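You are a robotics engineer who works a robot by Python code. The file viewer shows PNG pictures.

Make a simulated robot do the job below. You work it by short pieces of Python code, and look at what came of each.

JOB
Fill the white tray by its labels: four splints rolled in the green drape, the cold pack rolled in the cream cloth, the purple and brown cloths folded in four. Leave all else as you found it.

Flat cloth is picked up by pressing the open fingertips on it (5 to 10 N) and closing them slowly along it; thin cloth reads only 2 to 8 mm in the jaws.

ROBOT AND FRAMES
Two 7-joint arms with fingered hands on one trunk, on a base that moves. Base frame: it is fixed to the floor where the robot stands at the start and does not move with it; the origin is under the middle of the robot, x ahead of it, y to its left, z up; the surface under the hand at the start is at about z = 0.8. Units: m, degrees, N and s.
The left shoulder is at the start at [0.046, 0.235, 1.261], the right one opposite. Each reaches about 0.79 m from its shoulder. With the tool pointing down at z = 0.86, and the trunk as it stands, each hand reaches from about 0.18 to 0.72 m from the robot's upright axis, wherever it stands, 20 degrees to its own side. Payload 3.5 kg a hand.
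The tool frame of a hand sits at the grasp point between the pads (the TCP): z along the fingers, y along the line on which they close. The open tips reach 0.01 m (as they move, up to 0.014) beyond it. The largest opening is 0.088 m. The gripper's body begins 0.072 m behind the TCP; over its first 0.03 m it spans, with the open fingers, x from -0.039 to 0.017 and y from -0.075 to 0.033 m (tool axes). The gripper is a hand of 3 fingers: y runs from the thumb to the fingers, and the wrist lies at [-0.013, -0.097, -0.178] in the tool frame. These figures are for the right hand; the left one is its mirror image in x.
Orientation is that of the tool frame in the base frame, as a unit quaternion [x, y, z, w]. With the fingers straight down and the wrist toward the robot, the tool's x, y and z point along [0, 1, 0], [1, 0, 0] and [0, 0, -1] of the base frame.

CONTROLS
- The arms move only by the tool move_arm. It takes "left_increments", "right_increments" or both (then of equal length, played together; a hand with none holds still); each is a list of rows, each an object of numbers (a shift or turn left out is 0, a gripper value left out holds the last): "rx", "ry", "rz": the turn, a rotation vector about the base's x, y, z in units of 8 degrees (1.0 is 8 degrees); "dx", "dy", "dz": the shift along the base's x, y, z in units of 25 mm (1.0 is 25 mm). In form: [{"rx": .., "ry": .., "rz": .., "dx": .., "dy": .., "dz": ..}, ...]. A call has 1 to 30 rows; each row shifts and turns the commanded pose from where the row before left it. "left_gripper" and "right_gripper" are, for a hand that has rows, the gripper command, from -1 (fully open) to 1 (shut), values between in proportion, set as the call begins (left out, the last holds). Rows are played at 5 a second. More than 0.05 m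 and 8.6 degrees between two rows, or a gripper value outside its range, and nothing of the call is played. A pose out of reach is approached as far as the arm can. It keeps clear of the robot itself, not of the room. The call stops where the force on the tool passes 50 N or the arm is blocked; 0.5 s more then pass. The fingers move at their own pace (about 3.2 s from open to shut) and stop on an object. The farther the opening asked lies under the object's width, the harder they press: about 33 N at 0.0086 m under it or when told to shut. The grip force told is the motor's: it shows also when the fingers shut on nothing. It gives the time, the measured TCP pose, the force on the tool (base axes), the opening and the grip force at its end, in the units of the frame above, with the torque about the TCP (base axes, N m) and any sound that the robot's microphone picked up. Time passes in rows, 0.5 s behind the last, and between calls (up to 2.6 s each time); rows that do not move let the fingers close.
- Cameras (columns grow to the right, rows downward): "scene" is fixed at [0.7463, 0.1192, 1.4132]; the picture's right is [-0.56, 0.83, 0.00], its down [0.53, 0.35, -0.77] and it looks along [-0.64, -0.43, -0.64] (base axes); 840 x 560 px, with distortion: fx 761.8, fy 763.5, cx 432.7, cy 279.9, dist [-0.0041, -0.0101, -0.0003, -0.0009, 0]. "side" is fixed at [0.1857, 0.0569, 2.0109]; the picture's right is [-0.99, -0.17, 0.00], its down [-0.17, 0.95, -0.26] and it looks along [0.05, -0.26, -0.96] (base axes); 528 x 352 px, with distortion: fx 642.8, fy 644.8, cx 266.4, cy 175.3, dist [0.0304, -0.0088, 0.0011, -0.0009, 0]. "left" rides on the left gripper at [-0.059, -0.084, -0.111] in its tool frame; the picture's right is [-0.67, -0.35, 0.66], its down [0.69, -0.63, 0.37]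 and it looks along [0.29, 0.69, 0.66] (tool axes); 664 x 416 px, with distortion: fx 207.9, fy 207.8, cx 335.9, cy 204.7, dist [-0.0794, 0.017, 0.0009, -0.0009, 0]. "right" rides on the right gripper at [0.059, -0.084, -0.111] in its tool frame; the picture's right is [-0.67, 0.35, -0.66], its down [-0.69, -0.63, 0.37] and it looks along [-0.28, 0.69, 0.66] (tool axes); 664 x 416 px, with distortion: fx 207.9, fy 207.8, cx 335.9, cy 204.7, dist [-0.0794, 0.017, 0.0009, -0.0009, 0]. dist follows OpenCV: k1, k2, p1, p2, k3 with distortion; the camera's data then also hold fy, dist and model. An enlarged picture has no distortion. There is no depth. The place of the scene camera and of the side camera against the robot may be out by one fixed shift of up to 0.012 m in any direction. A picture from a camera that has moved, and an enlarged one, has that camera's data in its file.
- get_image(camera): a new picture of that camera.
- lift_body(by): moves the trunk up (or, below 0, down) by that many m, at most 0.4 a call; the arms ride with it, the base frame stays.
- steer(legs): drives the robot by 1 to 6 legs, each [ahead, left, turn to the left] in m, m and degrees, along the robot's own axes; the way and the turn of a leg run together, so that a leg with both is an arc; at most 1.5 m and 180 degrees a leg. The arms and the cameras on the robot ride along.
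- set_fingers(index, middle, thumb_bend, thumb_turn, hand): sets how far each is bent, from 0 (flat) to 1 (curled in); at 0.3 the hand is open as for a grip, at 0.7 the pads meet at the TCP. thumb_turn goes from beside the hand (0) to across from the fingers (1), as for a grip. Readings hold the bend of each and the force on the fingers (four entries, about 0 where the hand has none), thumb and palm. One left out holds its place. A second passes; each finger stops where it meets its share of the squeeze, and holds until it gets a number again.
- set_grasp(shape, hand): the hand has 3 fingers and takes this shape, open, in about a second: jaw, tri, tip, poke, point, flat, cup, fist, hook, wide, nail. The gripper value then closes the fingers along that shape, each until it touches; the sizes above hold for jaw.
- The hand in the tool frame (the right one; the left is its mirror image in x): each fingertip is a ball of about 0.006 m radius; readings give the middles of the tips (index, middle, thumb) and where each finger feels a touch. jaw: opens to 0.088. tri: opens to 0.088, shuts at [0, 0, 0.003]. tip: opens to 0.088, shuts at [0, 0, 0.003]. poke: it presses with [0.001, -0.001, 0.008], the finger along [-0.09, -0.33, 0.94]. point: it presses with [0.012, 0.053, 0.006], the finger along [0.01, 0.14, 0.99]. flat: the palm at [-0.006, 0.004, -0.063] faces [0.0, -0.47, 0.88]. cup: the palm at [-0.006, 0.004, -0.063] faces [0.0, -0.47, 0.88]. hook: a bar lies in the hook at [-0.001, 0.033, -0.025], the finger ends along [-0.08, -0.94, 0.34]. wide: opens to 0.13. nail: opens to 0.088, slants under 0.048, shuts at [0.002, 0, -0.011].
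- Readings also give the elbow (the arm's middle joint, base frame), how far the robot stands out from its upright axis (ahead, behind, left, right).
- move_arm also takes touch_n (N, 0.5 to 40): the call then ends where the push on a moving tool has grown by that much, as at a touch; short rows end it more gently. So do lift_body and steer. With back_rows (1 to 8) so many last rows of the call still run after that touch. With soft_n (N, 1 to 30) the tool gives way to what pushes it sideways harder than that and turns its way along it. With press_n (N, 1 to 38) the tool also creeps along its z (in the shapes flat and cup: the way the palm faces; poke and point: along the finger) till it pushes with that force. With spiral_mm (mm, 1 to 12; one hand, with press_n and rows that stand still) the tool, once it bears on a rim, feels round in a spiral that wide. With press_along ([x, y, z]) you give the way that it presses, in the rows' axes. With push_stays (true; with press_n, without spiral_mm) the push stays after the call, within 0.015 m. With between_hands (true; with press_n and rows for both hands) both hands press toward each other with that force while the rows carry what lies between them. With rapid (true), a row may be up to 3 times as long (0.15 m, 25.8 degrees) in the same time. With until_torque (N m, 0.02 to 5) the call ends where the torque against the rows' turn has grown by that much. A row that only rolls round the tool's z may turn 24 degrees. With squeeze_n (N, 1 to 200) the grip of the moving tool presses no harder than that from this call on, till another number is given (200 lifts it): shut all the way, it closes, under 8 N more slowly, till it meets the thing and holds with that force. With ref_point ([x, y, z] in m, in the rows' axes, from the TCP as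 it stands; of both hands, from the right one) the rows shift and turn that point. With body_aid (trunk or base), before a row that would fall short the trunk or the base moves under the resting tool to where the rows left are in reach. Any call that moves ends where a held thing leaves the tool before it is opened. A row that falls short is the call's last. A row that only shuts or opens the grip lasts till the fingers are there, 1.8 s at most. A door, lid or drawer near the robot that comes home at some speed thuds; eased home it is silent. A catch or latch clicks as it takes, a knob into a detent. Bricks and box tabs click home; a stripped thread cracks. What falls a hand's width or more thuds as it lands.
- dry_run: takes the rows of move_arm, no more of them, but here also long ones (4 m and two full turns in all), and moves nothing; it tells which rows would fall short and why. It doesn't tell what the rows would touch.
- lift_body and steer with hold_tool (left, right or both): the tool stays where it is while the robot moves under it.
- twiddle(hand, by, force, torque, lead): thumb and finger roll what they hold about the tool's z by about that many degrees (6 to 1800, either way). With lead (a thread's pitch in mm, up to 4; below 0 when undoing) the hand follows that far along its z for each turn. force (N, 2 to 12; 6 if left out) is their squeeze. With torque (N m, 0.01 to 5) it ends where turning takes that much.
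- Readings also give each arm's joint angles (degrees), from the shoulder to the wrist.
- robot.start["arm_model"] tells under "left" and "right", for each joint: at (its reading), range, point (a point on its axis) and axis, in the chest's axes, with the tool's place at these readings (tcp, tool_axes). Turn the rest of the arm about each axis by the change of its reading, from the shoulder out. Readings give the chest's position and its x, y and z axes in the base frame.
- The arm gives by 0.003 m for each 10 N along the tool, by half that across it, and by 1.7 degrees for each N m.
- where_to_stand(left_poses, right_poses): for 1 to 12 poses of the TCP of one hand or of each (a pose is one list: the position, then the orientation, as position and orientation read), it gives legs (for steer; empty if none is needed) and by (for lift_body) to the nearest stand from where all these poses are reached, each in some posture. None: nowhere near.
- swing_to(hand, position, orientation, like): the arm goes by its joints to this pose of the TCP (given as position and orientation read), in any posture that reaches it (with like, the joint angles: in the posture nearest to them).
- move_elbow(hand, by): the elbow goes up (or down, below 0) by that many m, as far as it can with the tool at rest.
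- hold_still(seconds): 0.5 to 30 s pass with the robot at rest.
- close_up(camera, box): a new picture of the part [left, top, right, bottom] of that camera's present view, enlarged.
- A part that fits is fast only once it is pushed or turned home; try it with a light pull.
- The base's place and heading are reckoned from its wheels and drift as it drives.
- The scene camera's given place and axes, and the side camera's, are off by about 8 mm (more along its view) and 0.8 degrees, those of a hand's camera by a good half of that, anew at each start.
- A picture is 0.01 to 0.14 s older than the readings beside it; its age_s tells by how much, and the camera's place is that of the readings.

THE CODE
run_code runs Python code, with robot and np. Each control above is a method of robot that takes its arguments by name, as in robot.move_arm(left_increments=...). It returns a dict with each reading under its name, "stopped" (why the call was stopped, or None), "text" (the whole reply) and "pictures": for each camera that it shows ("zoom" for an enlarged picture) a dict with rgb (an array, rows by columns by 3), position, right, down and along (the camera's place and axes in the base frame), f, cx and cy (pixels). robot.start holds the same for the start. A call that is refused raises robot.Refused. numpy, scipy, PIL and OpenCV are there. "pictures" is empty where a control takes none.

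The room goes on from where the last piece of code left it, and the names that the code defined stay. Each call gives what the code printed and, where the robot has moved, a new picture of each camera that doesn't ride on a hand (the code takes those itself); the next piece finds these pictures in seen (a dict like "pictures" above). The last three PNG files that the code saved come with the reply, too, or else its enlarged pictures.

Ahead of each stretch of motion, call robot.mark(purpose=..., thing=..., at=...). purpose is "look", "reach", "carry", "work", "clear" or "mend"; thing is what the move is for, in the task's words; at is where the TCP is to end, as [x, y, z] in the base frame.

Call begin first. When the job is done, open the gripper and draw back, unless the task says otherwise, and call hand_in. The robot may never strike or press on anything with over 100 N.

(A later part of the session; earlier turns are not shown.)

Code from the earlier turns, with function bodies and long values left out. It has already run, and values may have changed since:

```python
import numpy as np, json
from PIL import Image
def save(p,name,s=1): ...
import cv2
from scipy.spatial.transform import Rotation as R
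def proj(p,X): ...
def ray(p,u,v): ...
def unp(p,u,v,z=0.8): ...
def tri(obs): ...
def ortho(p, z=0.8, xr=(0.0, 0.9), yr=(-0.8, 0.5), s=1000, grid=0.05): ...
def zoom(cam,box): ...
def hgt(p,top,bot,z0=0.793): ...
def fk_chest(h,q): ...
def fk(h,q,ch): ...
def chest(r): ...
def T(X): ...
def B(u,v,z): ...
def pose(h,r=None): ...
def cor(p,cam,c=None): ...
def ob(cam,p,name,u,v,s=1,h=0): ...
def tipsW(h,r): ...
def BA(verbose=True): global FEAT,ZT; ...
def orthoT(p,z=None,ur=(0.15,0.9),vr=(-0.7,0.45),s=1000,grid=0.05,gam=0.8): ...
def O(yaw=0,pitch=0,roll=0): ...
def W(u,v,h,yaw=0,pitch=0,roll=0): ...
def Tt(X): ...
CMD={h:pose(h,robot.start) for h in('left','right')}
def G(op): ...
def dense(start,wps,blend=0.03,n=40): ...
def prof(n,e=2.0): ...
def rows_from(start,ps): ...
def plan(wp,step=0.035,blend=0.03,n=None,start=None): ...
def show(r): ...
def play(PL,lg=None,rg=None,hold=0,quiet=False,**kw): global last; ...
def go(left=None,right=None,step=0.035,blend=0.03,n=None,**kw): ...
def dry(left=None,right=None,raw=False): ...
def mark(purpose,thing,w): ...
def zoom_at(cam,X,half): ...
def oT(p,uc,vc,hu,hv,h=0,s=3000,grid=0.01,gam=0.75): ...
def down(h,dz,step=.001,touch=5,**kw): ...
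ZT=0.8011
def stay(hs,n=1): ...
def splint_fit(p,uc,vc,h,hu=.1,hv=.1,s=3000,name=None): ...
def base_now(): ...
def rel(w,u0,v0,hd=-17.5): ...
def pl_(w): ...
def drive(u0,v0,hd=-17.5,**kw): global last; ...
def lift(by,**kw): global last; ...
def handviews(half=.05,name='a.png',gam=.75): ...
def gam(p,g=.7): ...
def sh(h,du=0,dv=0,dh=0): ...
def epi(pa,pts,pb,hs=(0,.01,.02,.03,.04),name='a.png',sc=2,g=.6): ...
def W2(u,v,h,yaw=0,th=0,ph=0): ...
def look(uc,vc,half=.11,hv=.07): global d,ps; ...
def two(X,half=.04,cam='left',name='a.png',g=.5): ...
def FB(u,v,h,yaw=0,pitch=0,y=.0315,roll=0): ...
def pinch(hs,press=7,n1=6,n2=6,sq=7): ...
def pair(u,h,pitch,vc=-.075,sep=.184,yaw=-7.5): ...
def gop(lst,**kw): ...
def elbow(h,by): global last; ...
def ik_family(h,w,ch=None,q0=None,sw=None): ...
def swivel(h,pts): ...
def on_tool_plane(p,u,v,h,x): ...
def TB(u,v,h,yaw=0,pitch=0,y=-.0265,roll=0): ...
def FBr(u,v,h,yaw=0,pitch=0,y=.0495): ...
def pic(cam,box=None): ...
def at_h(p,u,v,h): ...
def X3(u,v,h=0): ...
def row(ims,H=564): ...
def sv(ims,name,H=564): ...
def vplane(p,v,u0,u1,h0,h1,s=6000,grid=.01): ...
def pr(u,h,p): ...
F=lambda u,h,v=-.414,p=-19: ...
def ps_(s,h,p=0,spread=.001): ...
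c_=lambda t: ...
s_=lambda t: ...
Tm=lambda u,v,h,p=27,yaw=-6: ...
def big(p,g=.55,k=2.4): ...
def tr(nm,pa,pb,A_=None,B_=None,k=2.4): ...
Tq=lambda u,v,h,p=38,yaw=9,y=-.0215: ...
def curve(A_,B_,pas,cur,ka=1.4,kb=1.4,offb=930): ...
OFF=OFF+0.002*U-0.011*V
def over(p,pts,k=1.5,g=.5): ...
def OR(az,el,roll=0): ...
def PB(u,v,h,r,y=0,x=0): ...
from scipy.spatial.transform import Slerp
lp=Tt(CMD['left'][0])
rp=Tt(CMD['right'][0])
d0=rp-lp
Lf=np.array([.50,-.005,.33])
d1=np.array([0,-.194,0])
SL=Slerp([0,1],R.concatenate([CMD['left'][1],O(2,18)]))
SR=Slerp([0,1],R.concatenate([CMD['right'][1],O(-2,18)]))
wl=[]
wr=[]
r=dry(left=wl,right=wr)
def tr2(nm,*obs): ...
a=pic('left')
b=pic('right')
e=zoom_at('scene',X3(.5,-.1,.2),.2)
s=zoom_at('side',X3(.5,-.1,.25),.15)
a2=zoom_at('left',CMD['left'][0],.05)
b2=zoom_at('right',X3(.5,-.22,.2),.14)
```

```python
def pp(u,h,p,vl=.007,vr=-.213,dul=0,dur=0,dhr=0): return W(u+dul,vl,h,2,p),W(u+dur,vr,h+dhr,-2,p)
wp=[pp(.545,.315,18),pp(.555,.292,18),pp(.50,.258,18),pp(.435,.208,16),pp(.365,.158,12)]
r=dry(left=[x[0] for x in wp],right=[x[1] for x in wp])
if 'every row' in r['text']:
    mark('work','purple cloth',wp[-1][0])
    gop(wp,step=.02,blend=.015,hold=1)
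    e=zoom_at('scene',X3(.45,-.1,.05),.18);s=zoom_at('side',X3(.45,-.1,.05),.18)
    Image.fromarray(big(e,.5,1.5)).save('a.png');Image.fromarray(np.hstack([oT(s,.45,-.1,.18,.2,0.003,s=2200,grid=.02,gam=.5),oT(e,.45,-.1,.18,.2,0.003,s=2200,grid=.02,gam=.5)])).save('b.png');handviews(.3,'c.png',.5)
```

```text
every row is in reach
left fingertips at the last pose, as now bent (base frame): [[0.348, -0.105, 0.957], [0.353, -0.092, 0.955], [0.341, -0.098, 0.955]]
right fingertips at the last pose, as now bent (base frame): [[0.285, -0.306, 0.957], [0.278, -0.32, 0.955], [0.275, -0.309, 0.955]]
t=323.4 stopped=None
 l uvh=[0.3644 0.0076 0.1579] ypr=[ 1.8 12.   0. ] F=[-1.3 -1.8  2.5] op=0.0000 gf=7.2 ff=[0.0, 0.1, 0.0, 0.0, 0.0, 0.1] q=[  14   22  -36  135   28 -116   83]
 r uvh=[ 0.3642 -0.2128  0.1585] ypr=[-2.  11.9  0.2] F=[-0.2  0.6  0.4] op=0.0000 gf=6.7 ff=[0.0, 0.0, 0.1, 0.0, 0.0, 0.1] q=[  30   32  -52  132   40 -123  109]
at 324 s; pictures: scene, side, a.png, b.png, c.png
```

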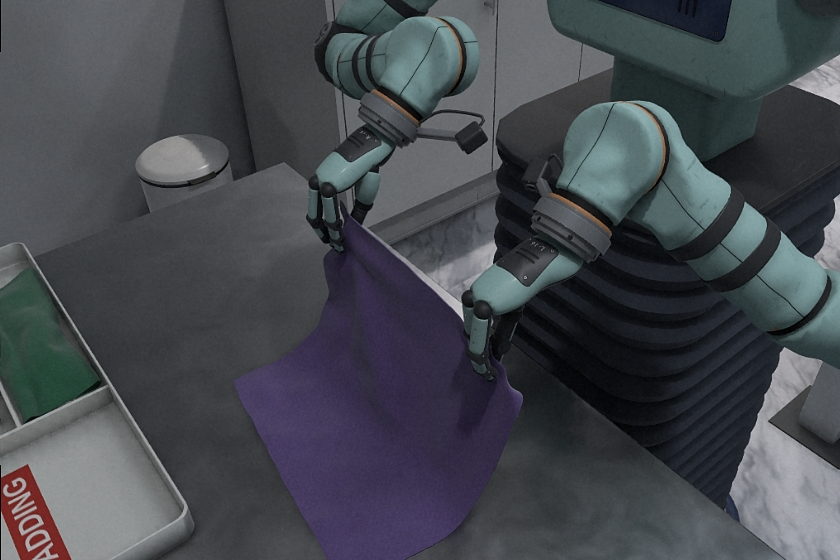

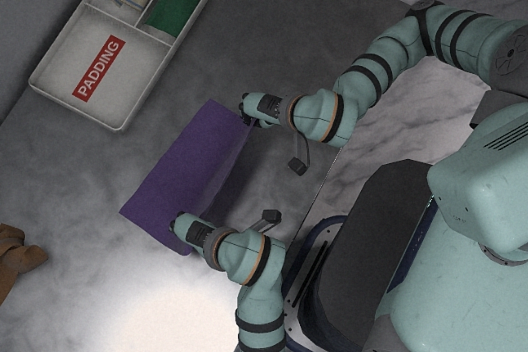

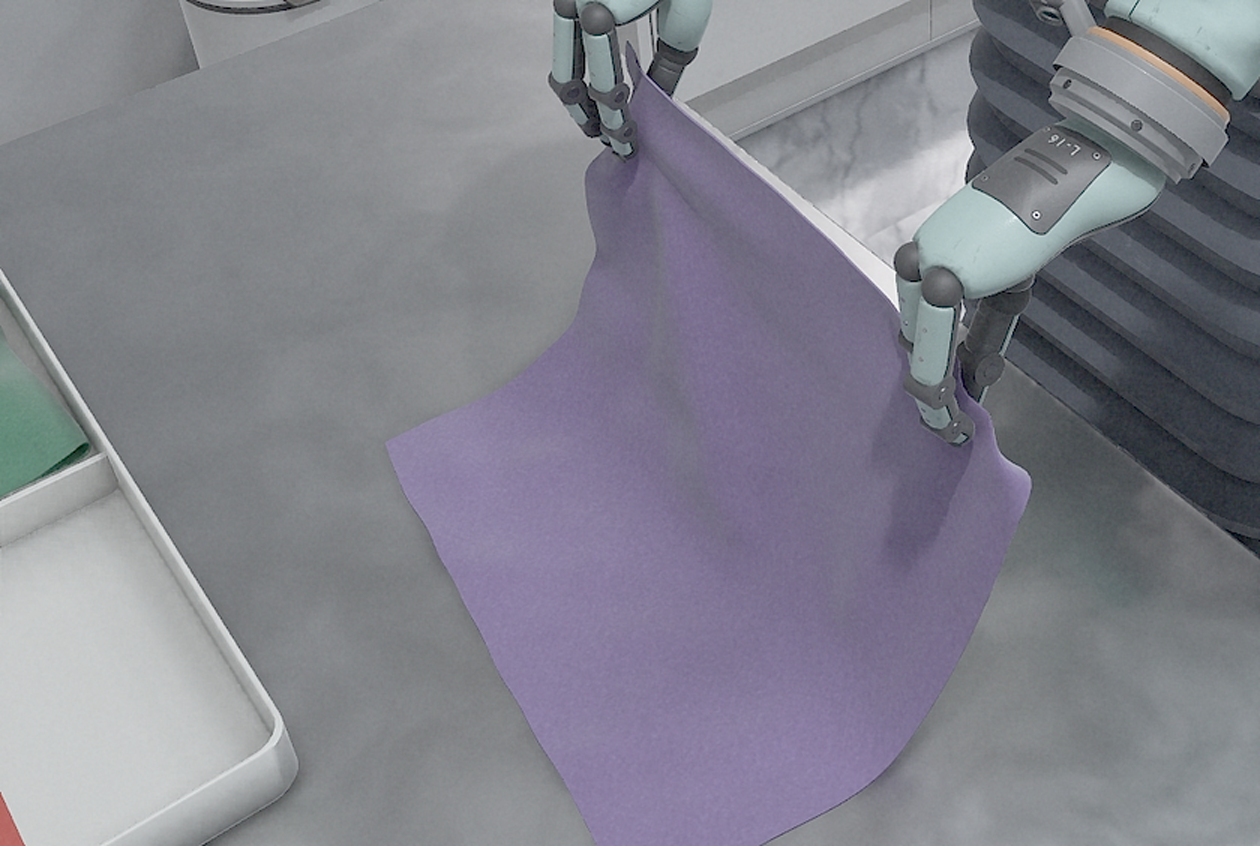

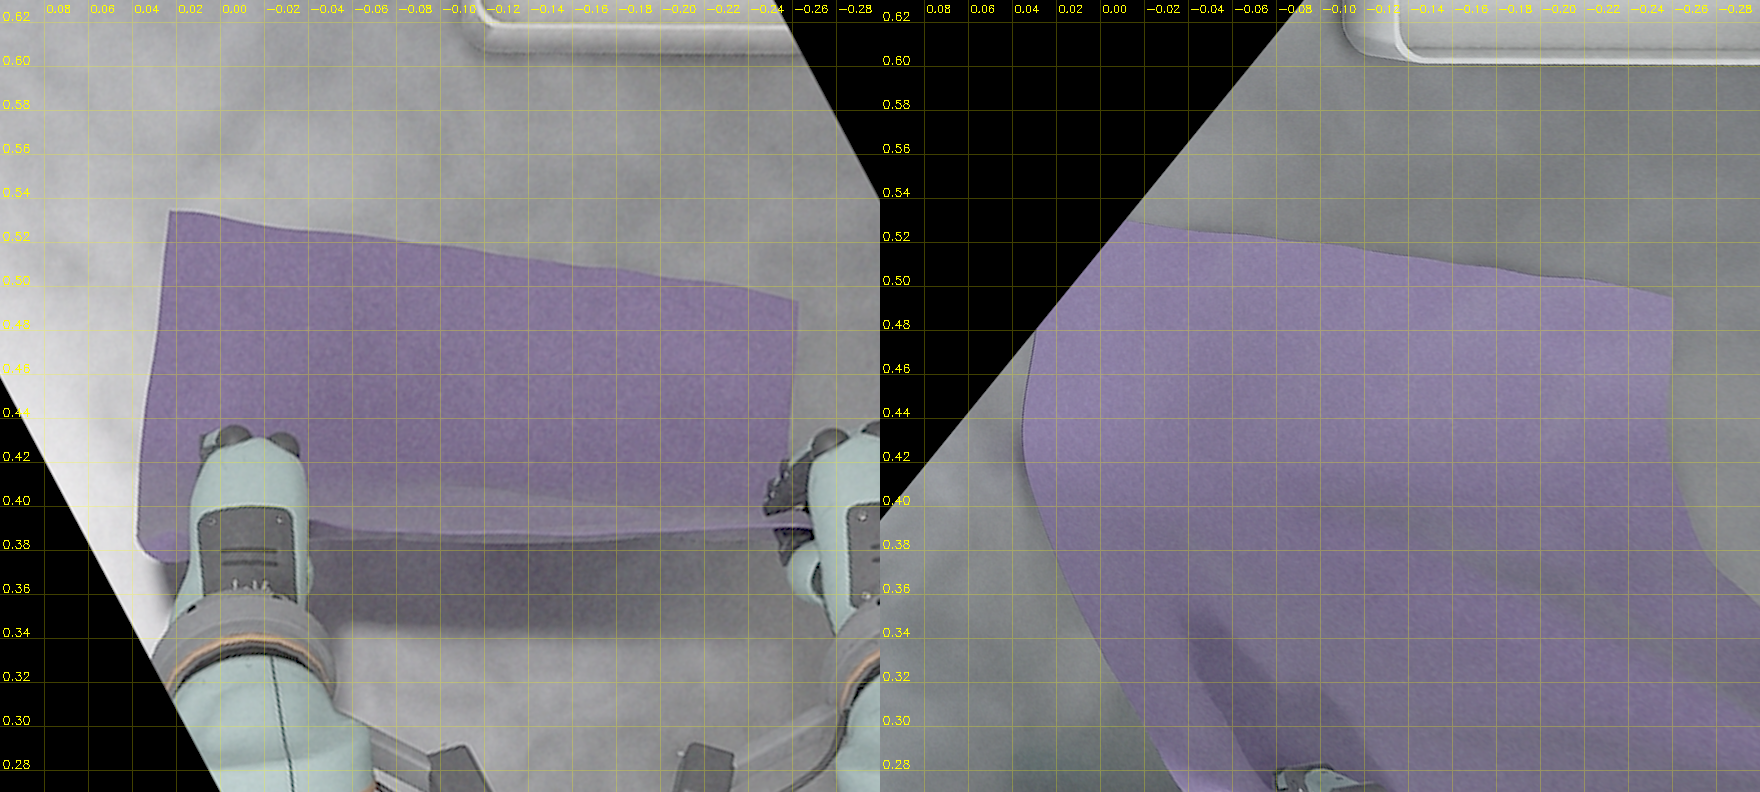

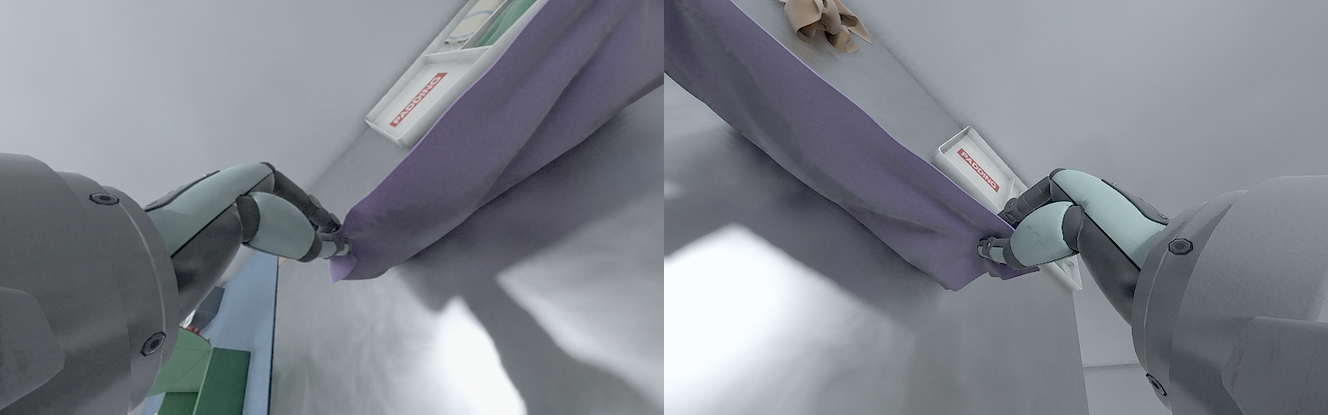

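```python
wl=[W(.374,.006,.128,0,8),W(.43,-.002,.112,-2,-2),W(.478,-.009,.075,-5,-12),W(.506,-.013,.028,-6,-20)]
wr=[W(.350,-.212,.103,-4,8),W(.39,-.217,.090,-6,-2),W(.427,-.222,.060,-9,-12),W(.449,-.225,.026,-10,-20)]
r=dry(left=wl,right=wr)
def lk(uc,vc,hu=.14,hv=.19,g=.5,sc=2300,h=.003,half=.16):
    global e,s
    e=zoom_at('scene',X3(uc,vc,.02),half);s=zoom_at('side',X3(uc,vc,.0),max(hu,hv)*.95)
    Image.fromarray(big(e,g,1.5)).save('a.png');Image.fromarray(np.hstack([oT(s,uc,vc,hu,hv,h,s=sc,grid=.02,gam=g),oT(e,uc,vc,hu,hv,h,s=sc,grid=.02,gam=g)])).save('b.png');handviews(.16,'c.png',g)
if 'every row' in r['text']:
    mark('work','purple cloth',wl[-1])
    go(left=wl,right=wr,n=13,blend=.015)
    lk(.44,-.11)
```

```text
every row is in reach
left fingertips at the last pose, as now bent (base frame): [[0.474, -0.167, 0.826], [0.48, -0.154, 0.824], [0.469, -0.159, 0.829]]
right fingertips at the last pose, as now bent (base frame): [[0.361, -0.343, 0.824], [0.352, -0.356, 0.823], [0.352, -0.344, 0.826]]
t=327.1 stopped=None
 l uvh=[ 0.5054 -0.0133  0.0288] ypr=[ -6.2 -19.8  -0.2] F=[-0.8 -1.9  2. ] op=0.0000 gf=6.7 ff=[0.0, 0.0, 0.0, 0.0, 0.0, 0.0] q=[ 42  14 -30  68  53 -96  57]
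 r uvh=[ 0.4493 -0.2245  0.0263] ypr=[-10.3 -20.   -0. ] F=[-0.3  1.6  0.1] op=0.0000 gf=7.1 ff=[0.1, 0.0, 0.0, 0.0, 0.0, 0.0] q=[  41   25  -47   84   61 -101   92]
at 327 s; pictures: scene, side, a.png, b.png, c.png
```

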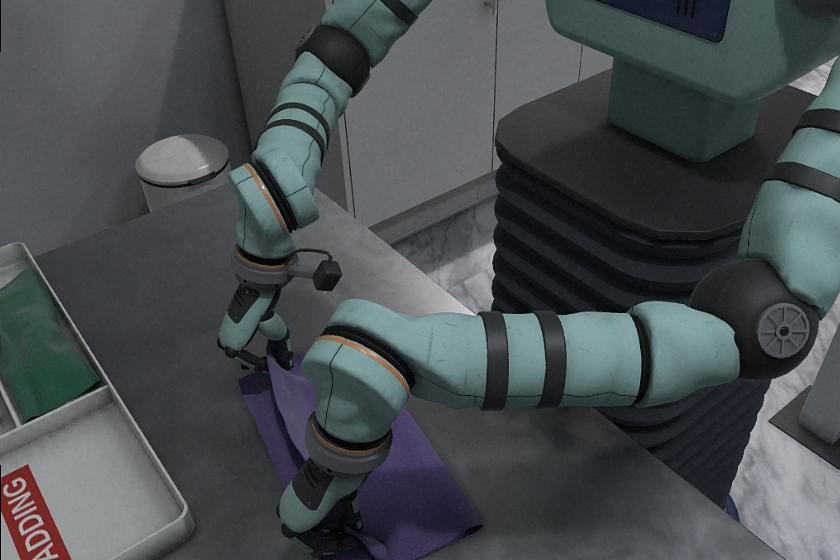

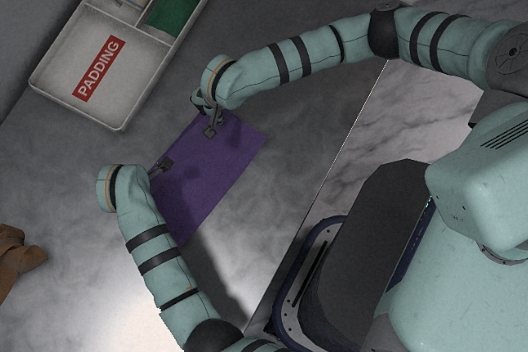

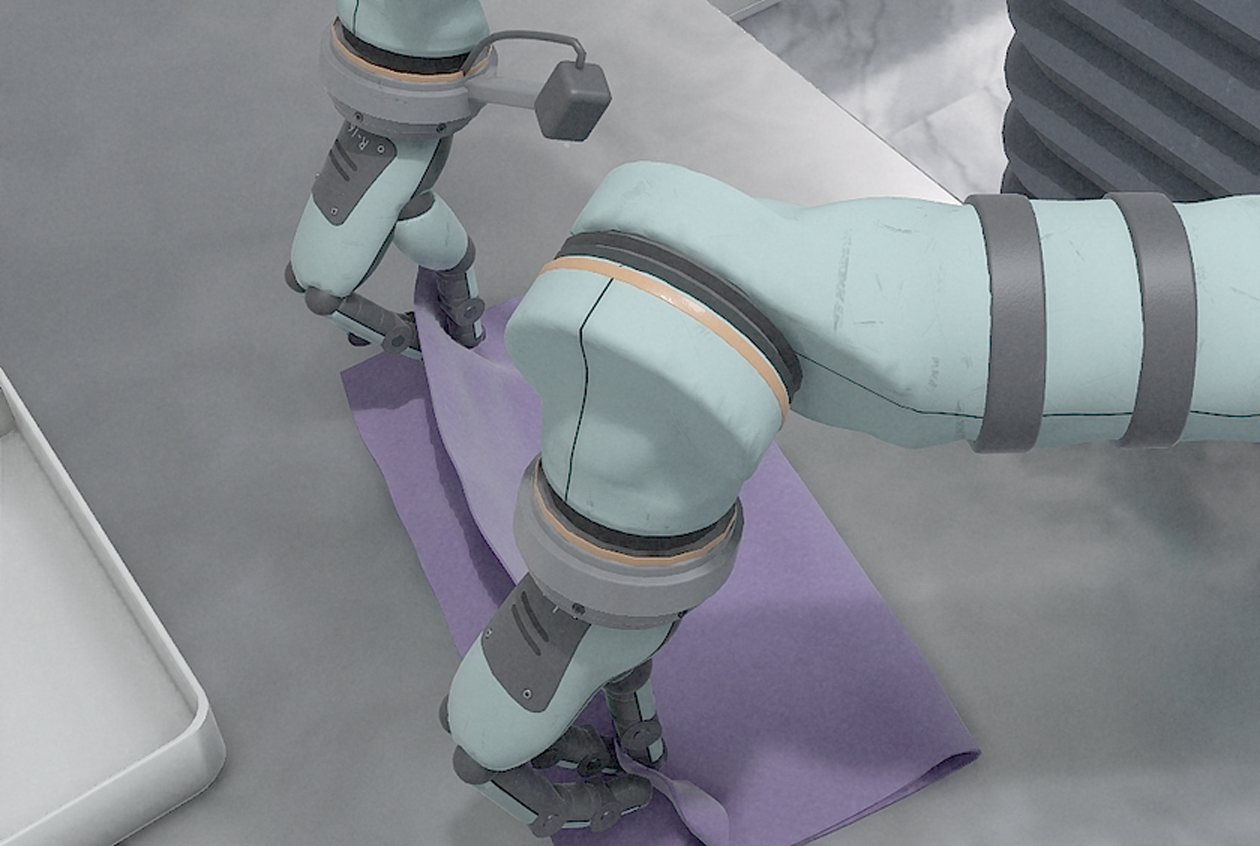

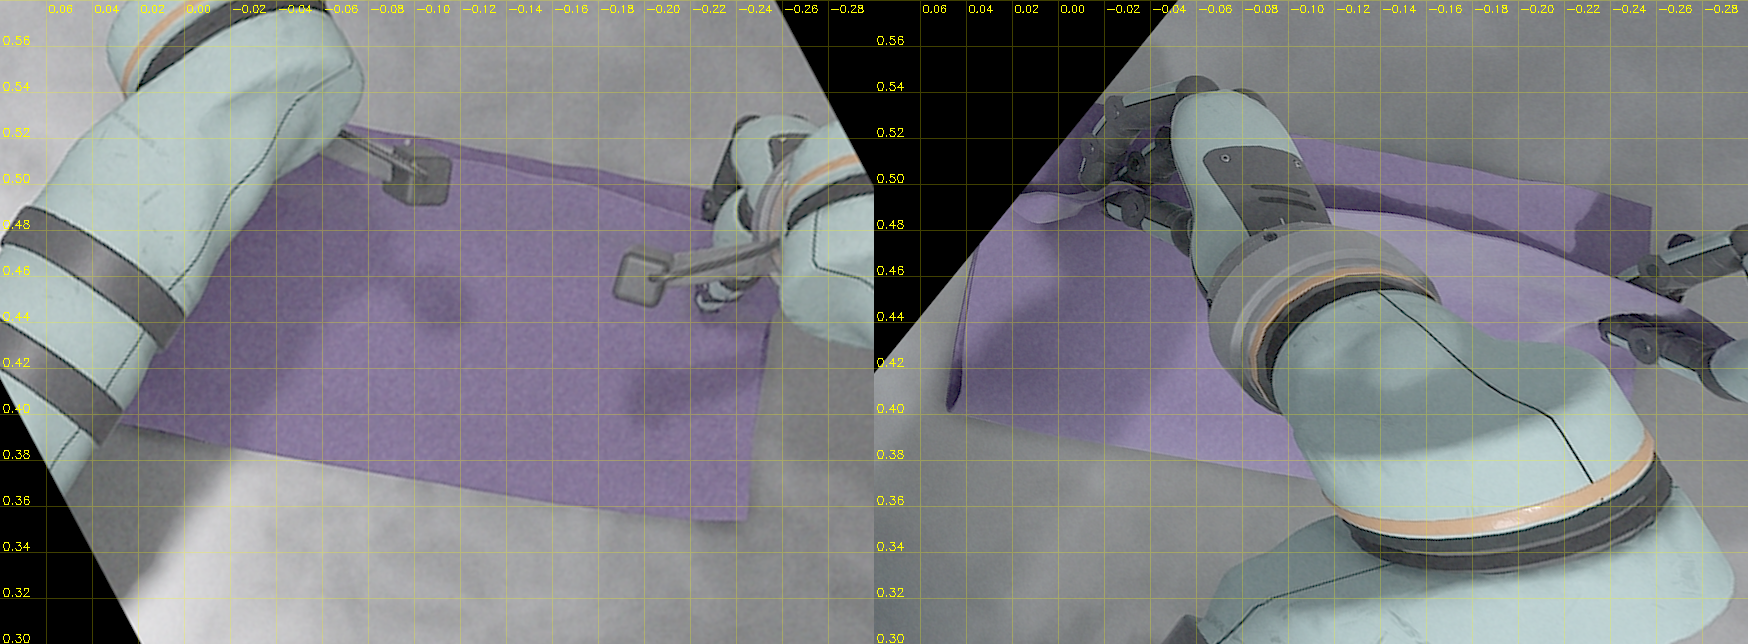

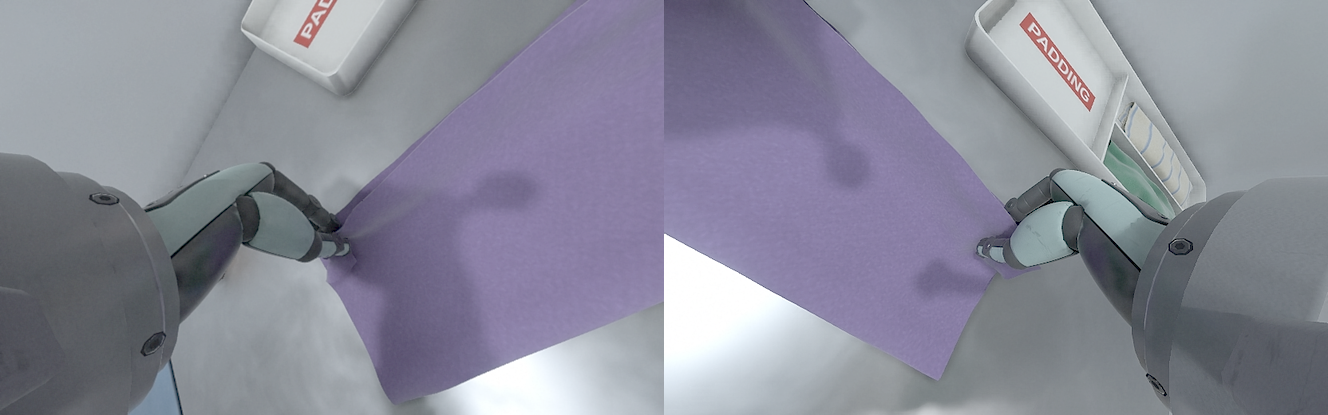

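```python
l,r_=W(.514,-.014,.019,-6,-24),W(.449,-.225,.019,-10,-24)
go(left=l,right=r_,n=3,quiet=True)
mark('clear','purple cloth',W(.56,-.02,.05,-6,-5))
play({'left':[l,l,l],'right':[r_,r_,r_]},lg=G(.014),rg=G(.014),quiet=True)
go(left=[W(.535,-.017,.021,-6,-20),W(.56,-.02,.026,-6,-12),W(.57,-.01,.06,-6,0)],right=[W(.475,-.229,.021,-10,-20),W(.505,-.234,.026,-10,-12),W(.52,-.245,.06,-10,0)],n=8,blend=.01)
lk(.44,-.11)
```

```text
t=331.2 stopped=None
 l uvh=[ 0.5699 -0.0098  0.0595] ypr=[-5.8  0.2 -0.3] F=[-2.9 -2.6  1.7] op=0.0138 gf=0.1 ff=[0.0, 0.1, 0.1, 0.0, 0.0, 0.0] q=[ 43  18 -34  71  38 -74  56]
 r uvh=[ 0.52   -0.2445  0.0597] ypr=[-10.   -0.3  -0.1] F=[-1.6  0.  -0.3] op=0.0154 gf=0.1 ff=[0.0, 0.0, 0.0, 0.1, 0.0, 0.0] q=[ 44  28 -49  85  42 -89  91]
at 331 s; pictures: scene, side, a.png, b.png, c.png
```

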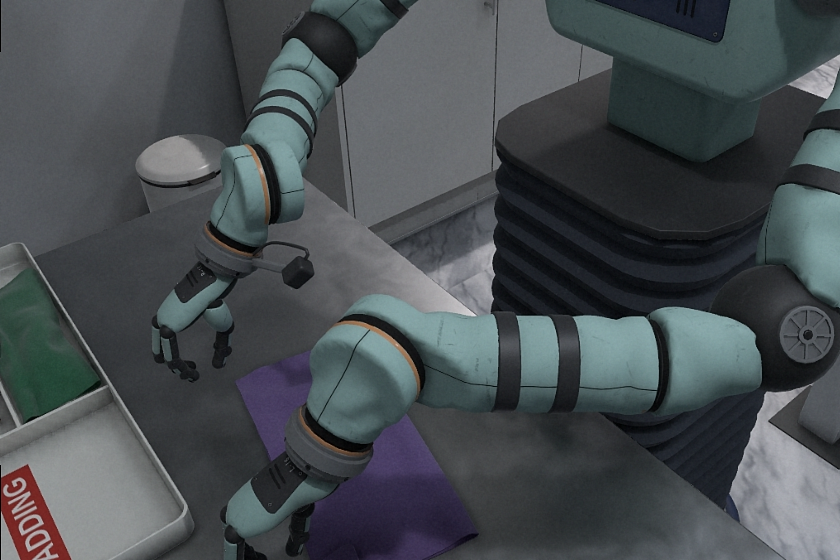

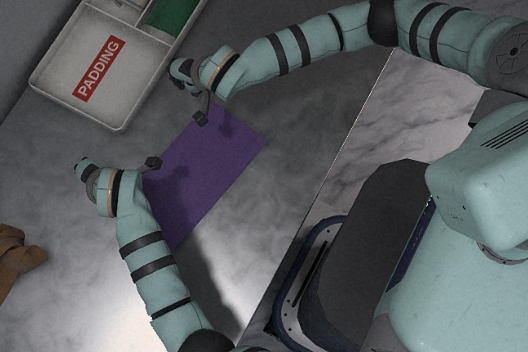

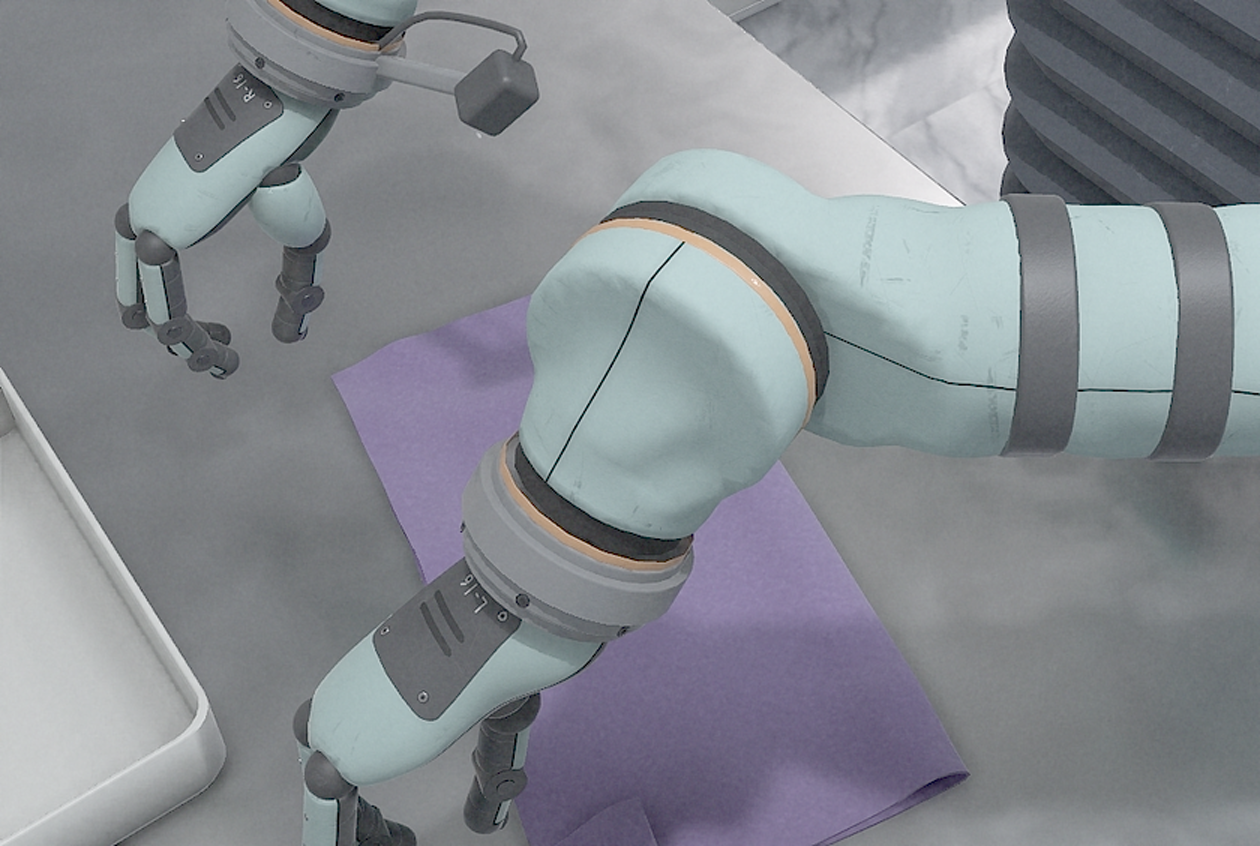

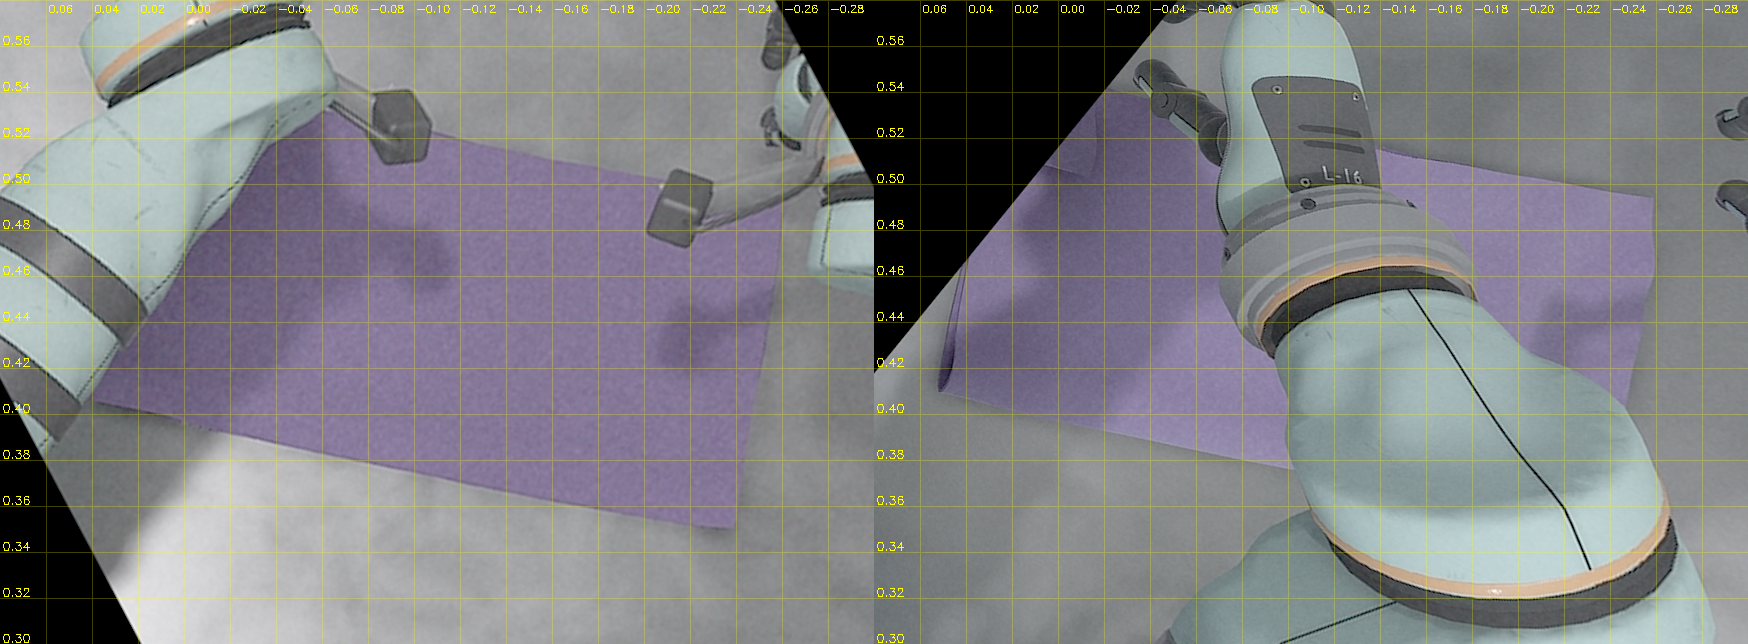

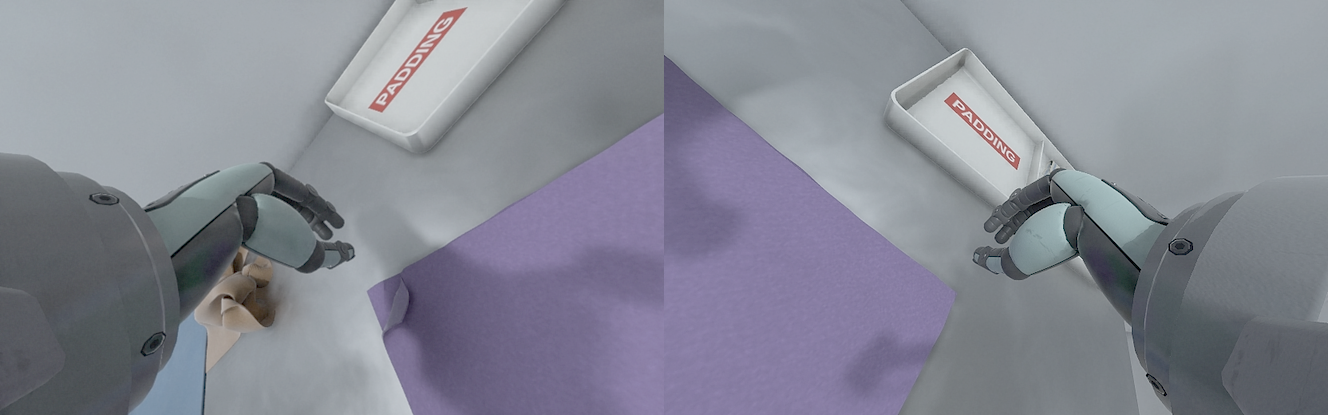

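```python
a=zoom_at('left',X3(.52,.01,.005),.04);e=zoom_at('scene',X3(.515,-.0,.005),.04)
Image.fromarray(np.hstack([big(a,.5,1.36),big(e,.5,1)[:564]]) if big(a,.5,1.36).shape[0]==564 else np.hstack([cv2.resize(gam(a,.5),(902,564),interpolation=cv2.INTER_CUBIC),gam(e,.5)])).save('a.png')
Image.fromarray(oT(a,.52,.01,.04,.05,0.003,s=8000,grid=.01,gam=.5)).save('b.png');print(a['rgb'].shape)
```

```text
(415, 664, 3)
at 331 s; pictures: a.png, b.png
```

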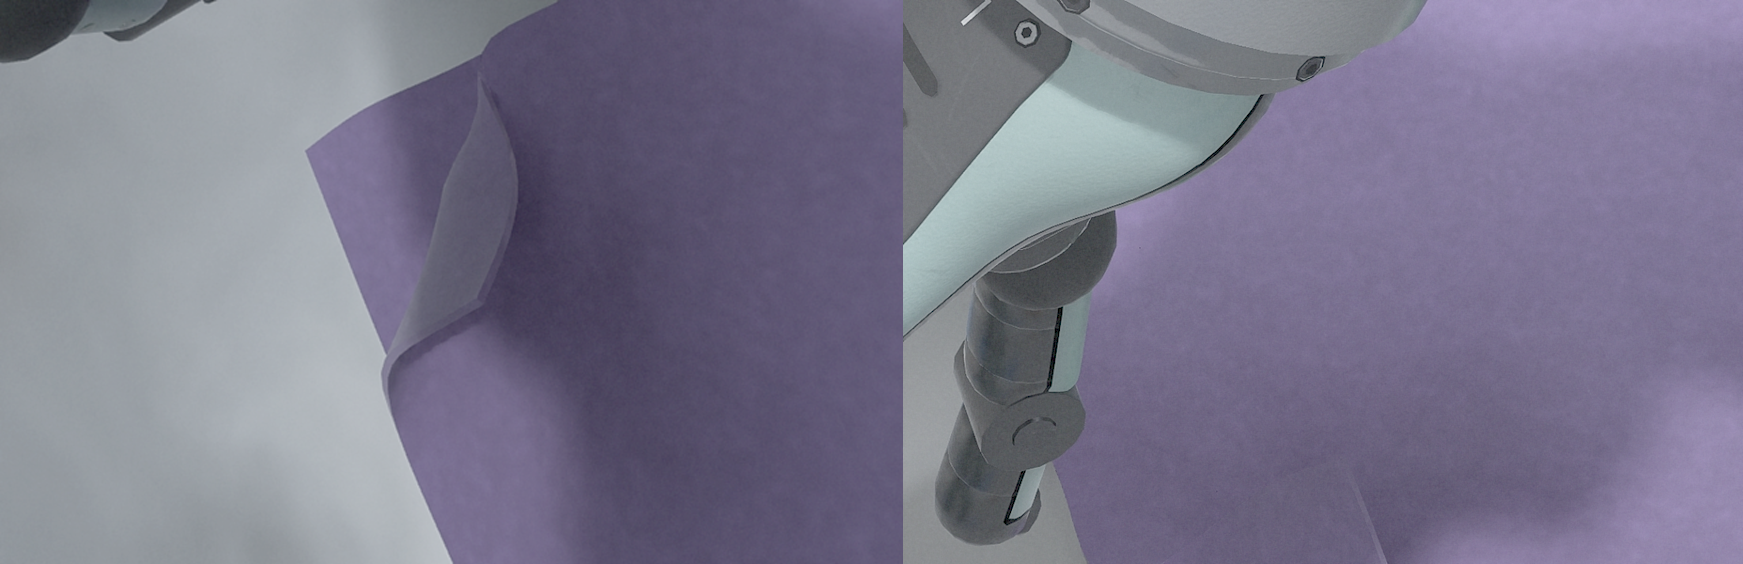

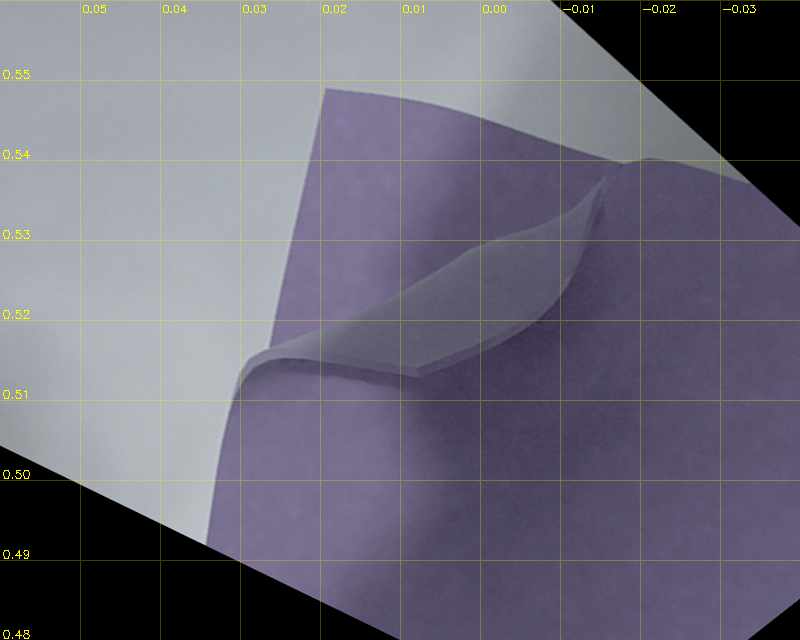

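```python
X=tr2('tip',(a,902/664,482,300),(e,1,1352-902,470))
Tm=lambda u,v,h,p=22,yaw=20: FB(u,v,h,yaw,p,-.0135)
wl=[Tm(.52,-.016,.05,12,6),Tm(.49,-.012,.03,22,18),Tm(.492,-.010,.0108),Tm(.515,.004,.0102),Tm(.535,.017,.0105),Tm(.552,.027,.0102),Tm(.562,.035,.025,15,15)]
dry(left=wl)
```

```text
tip [5.091e-01 2.000e-04 2.180e-02] [0.0002 0.0002]
every row is in reach
left fingertips at the last pose, as now bent (base frame): [[0.569, -0.14, 0.833], [0.569, -0.125, 0.833], [0.543, -0.134, 0.826]]
at 331 s; pictures: scene, side
```

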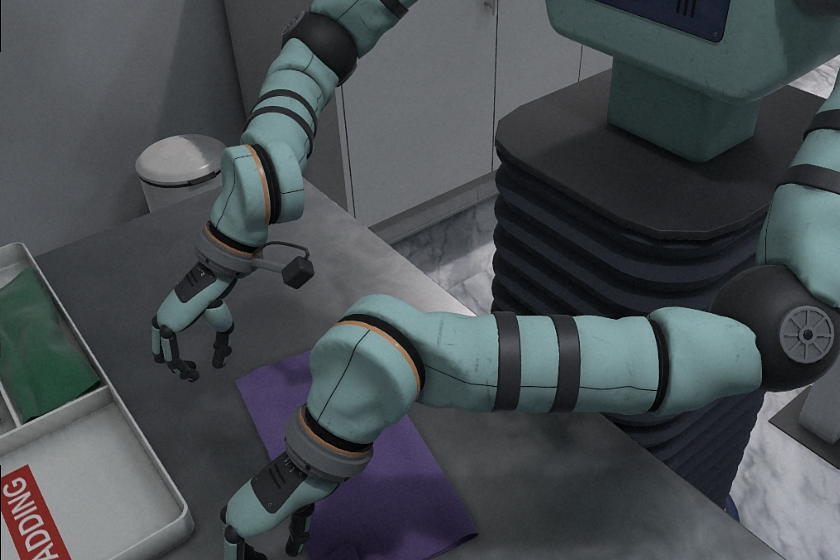

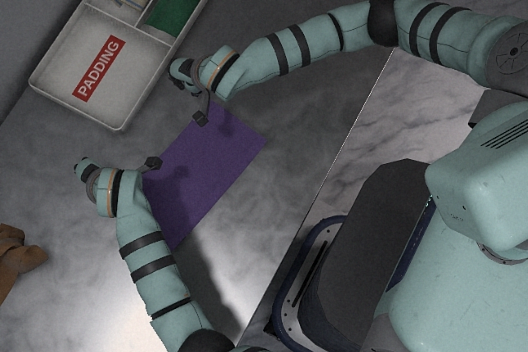

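```python
wl=[Tm(.51,-.018,.052,12,8),Tm(.474,-.020,.036,20,20),Tm(.475,-.019,.013),Tm(.515,.003,.0115),Tm(.535,.015,.0112),Tm(.554,.026,.0108),Tm(.564,.04,.035,12,12),Tm(.55,.08,.07,5,5)]
mark('work','purple cloth',wl[-3])
go(left=wl,n=18,blend=.008)
lk(.45,-.10)
```

```text
t=335.1 stopped=None
 l uvh=[0.5628 0.0816 0.0747] ypr=[ 4.9  5.1 -0.1] F=[-0.1 -1.3  0.6] op=0.0138 gf=0.0 ff=[0.0, 0.0, 0.0, 0.0, 0.0, 0.0] q=[ 36  28 -31  83  35 -77  66]
 r uvh=[ 0.5201 -0.244   0.0601] ypr=[-10.   -0.5  -0.1] F=[-1.6  0.  -0.2] op=0.0154 gf=0.1 ff=[0.0, 0.1, 0.0, 0.0, 0.0, 0.0] q=[ 44  28 -49  85  42 -89  91]
at 335 s; pictures: scene, side, a.png, b.png, c.png
```

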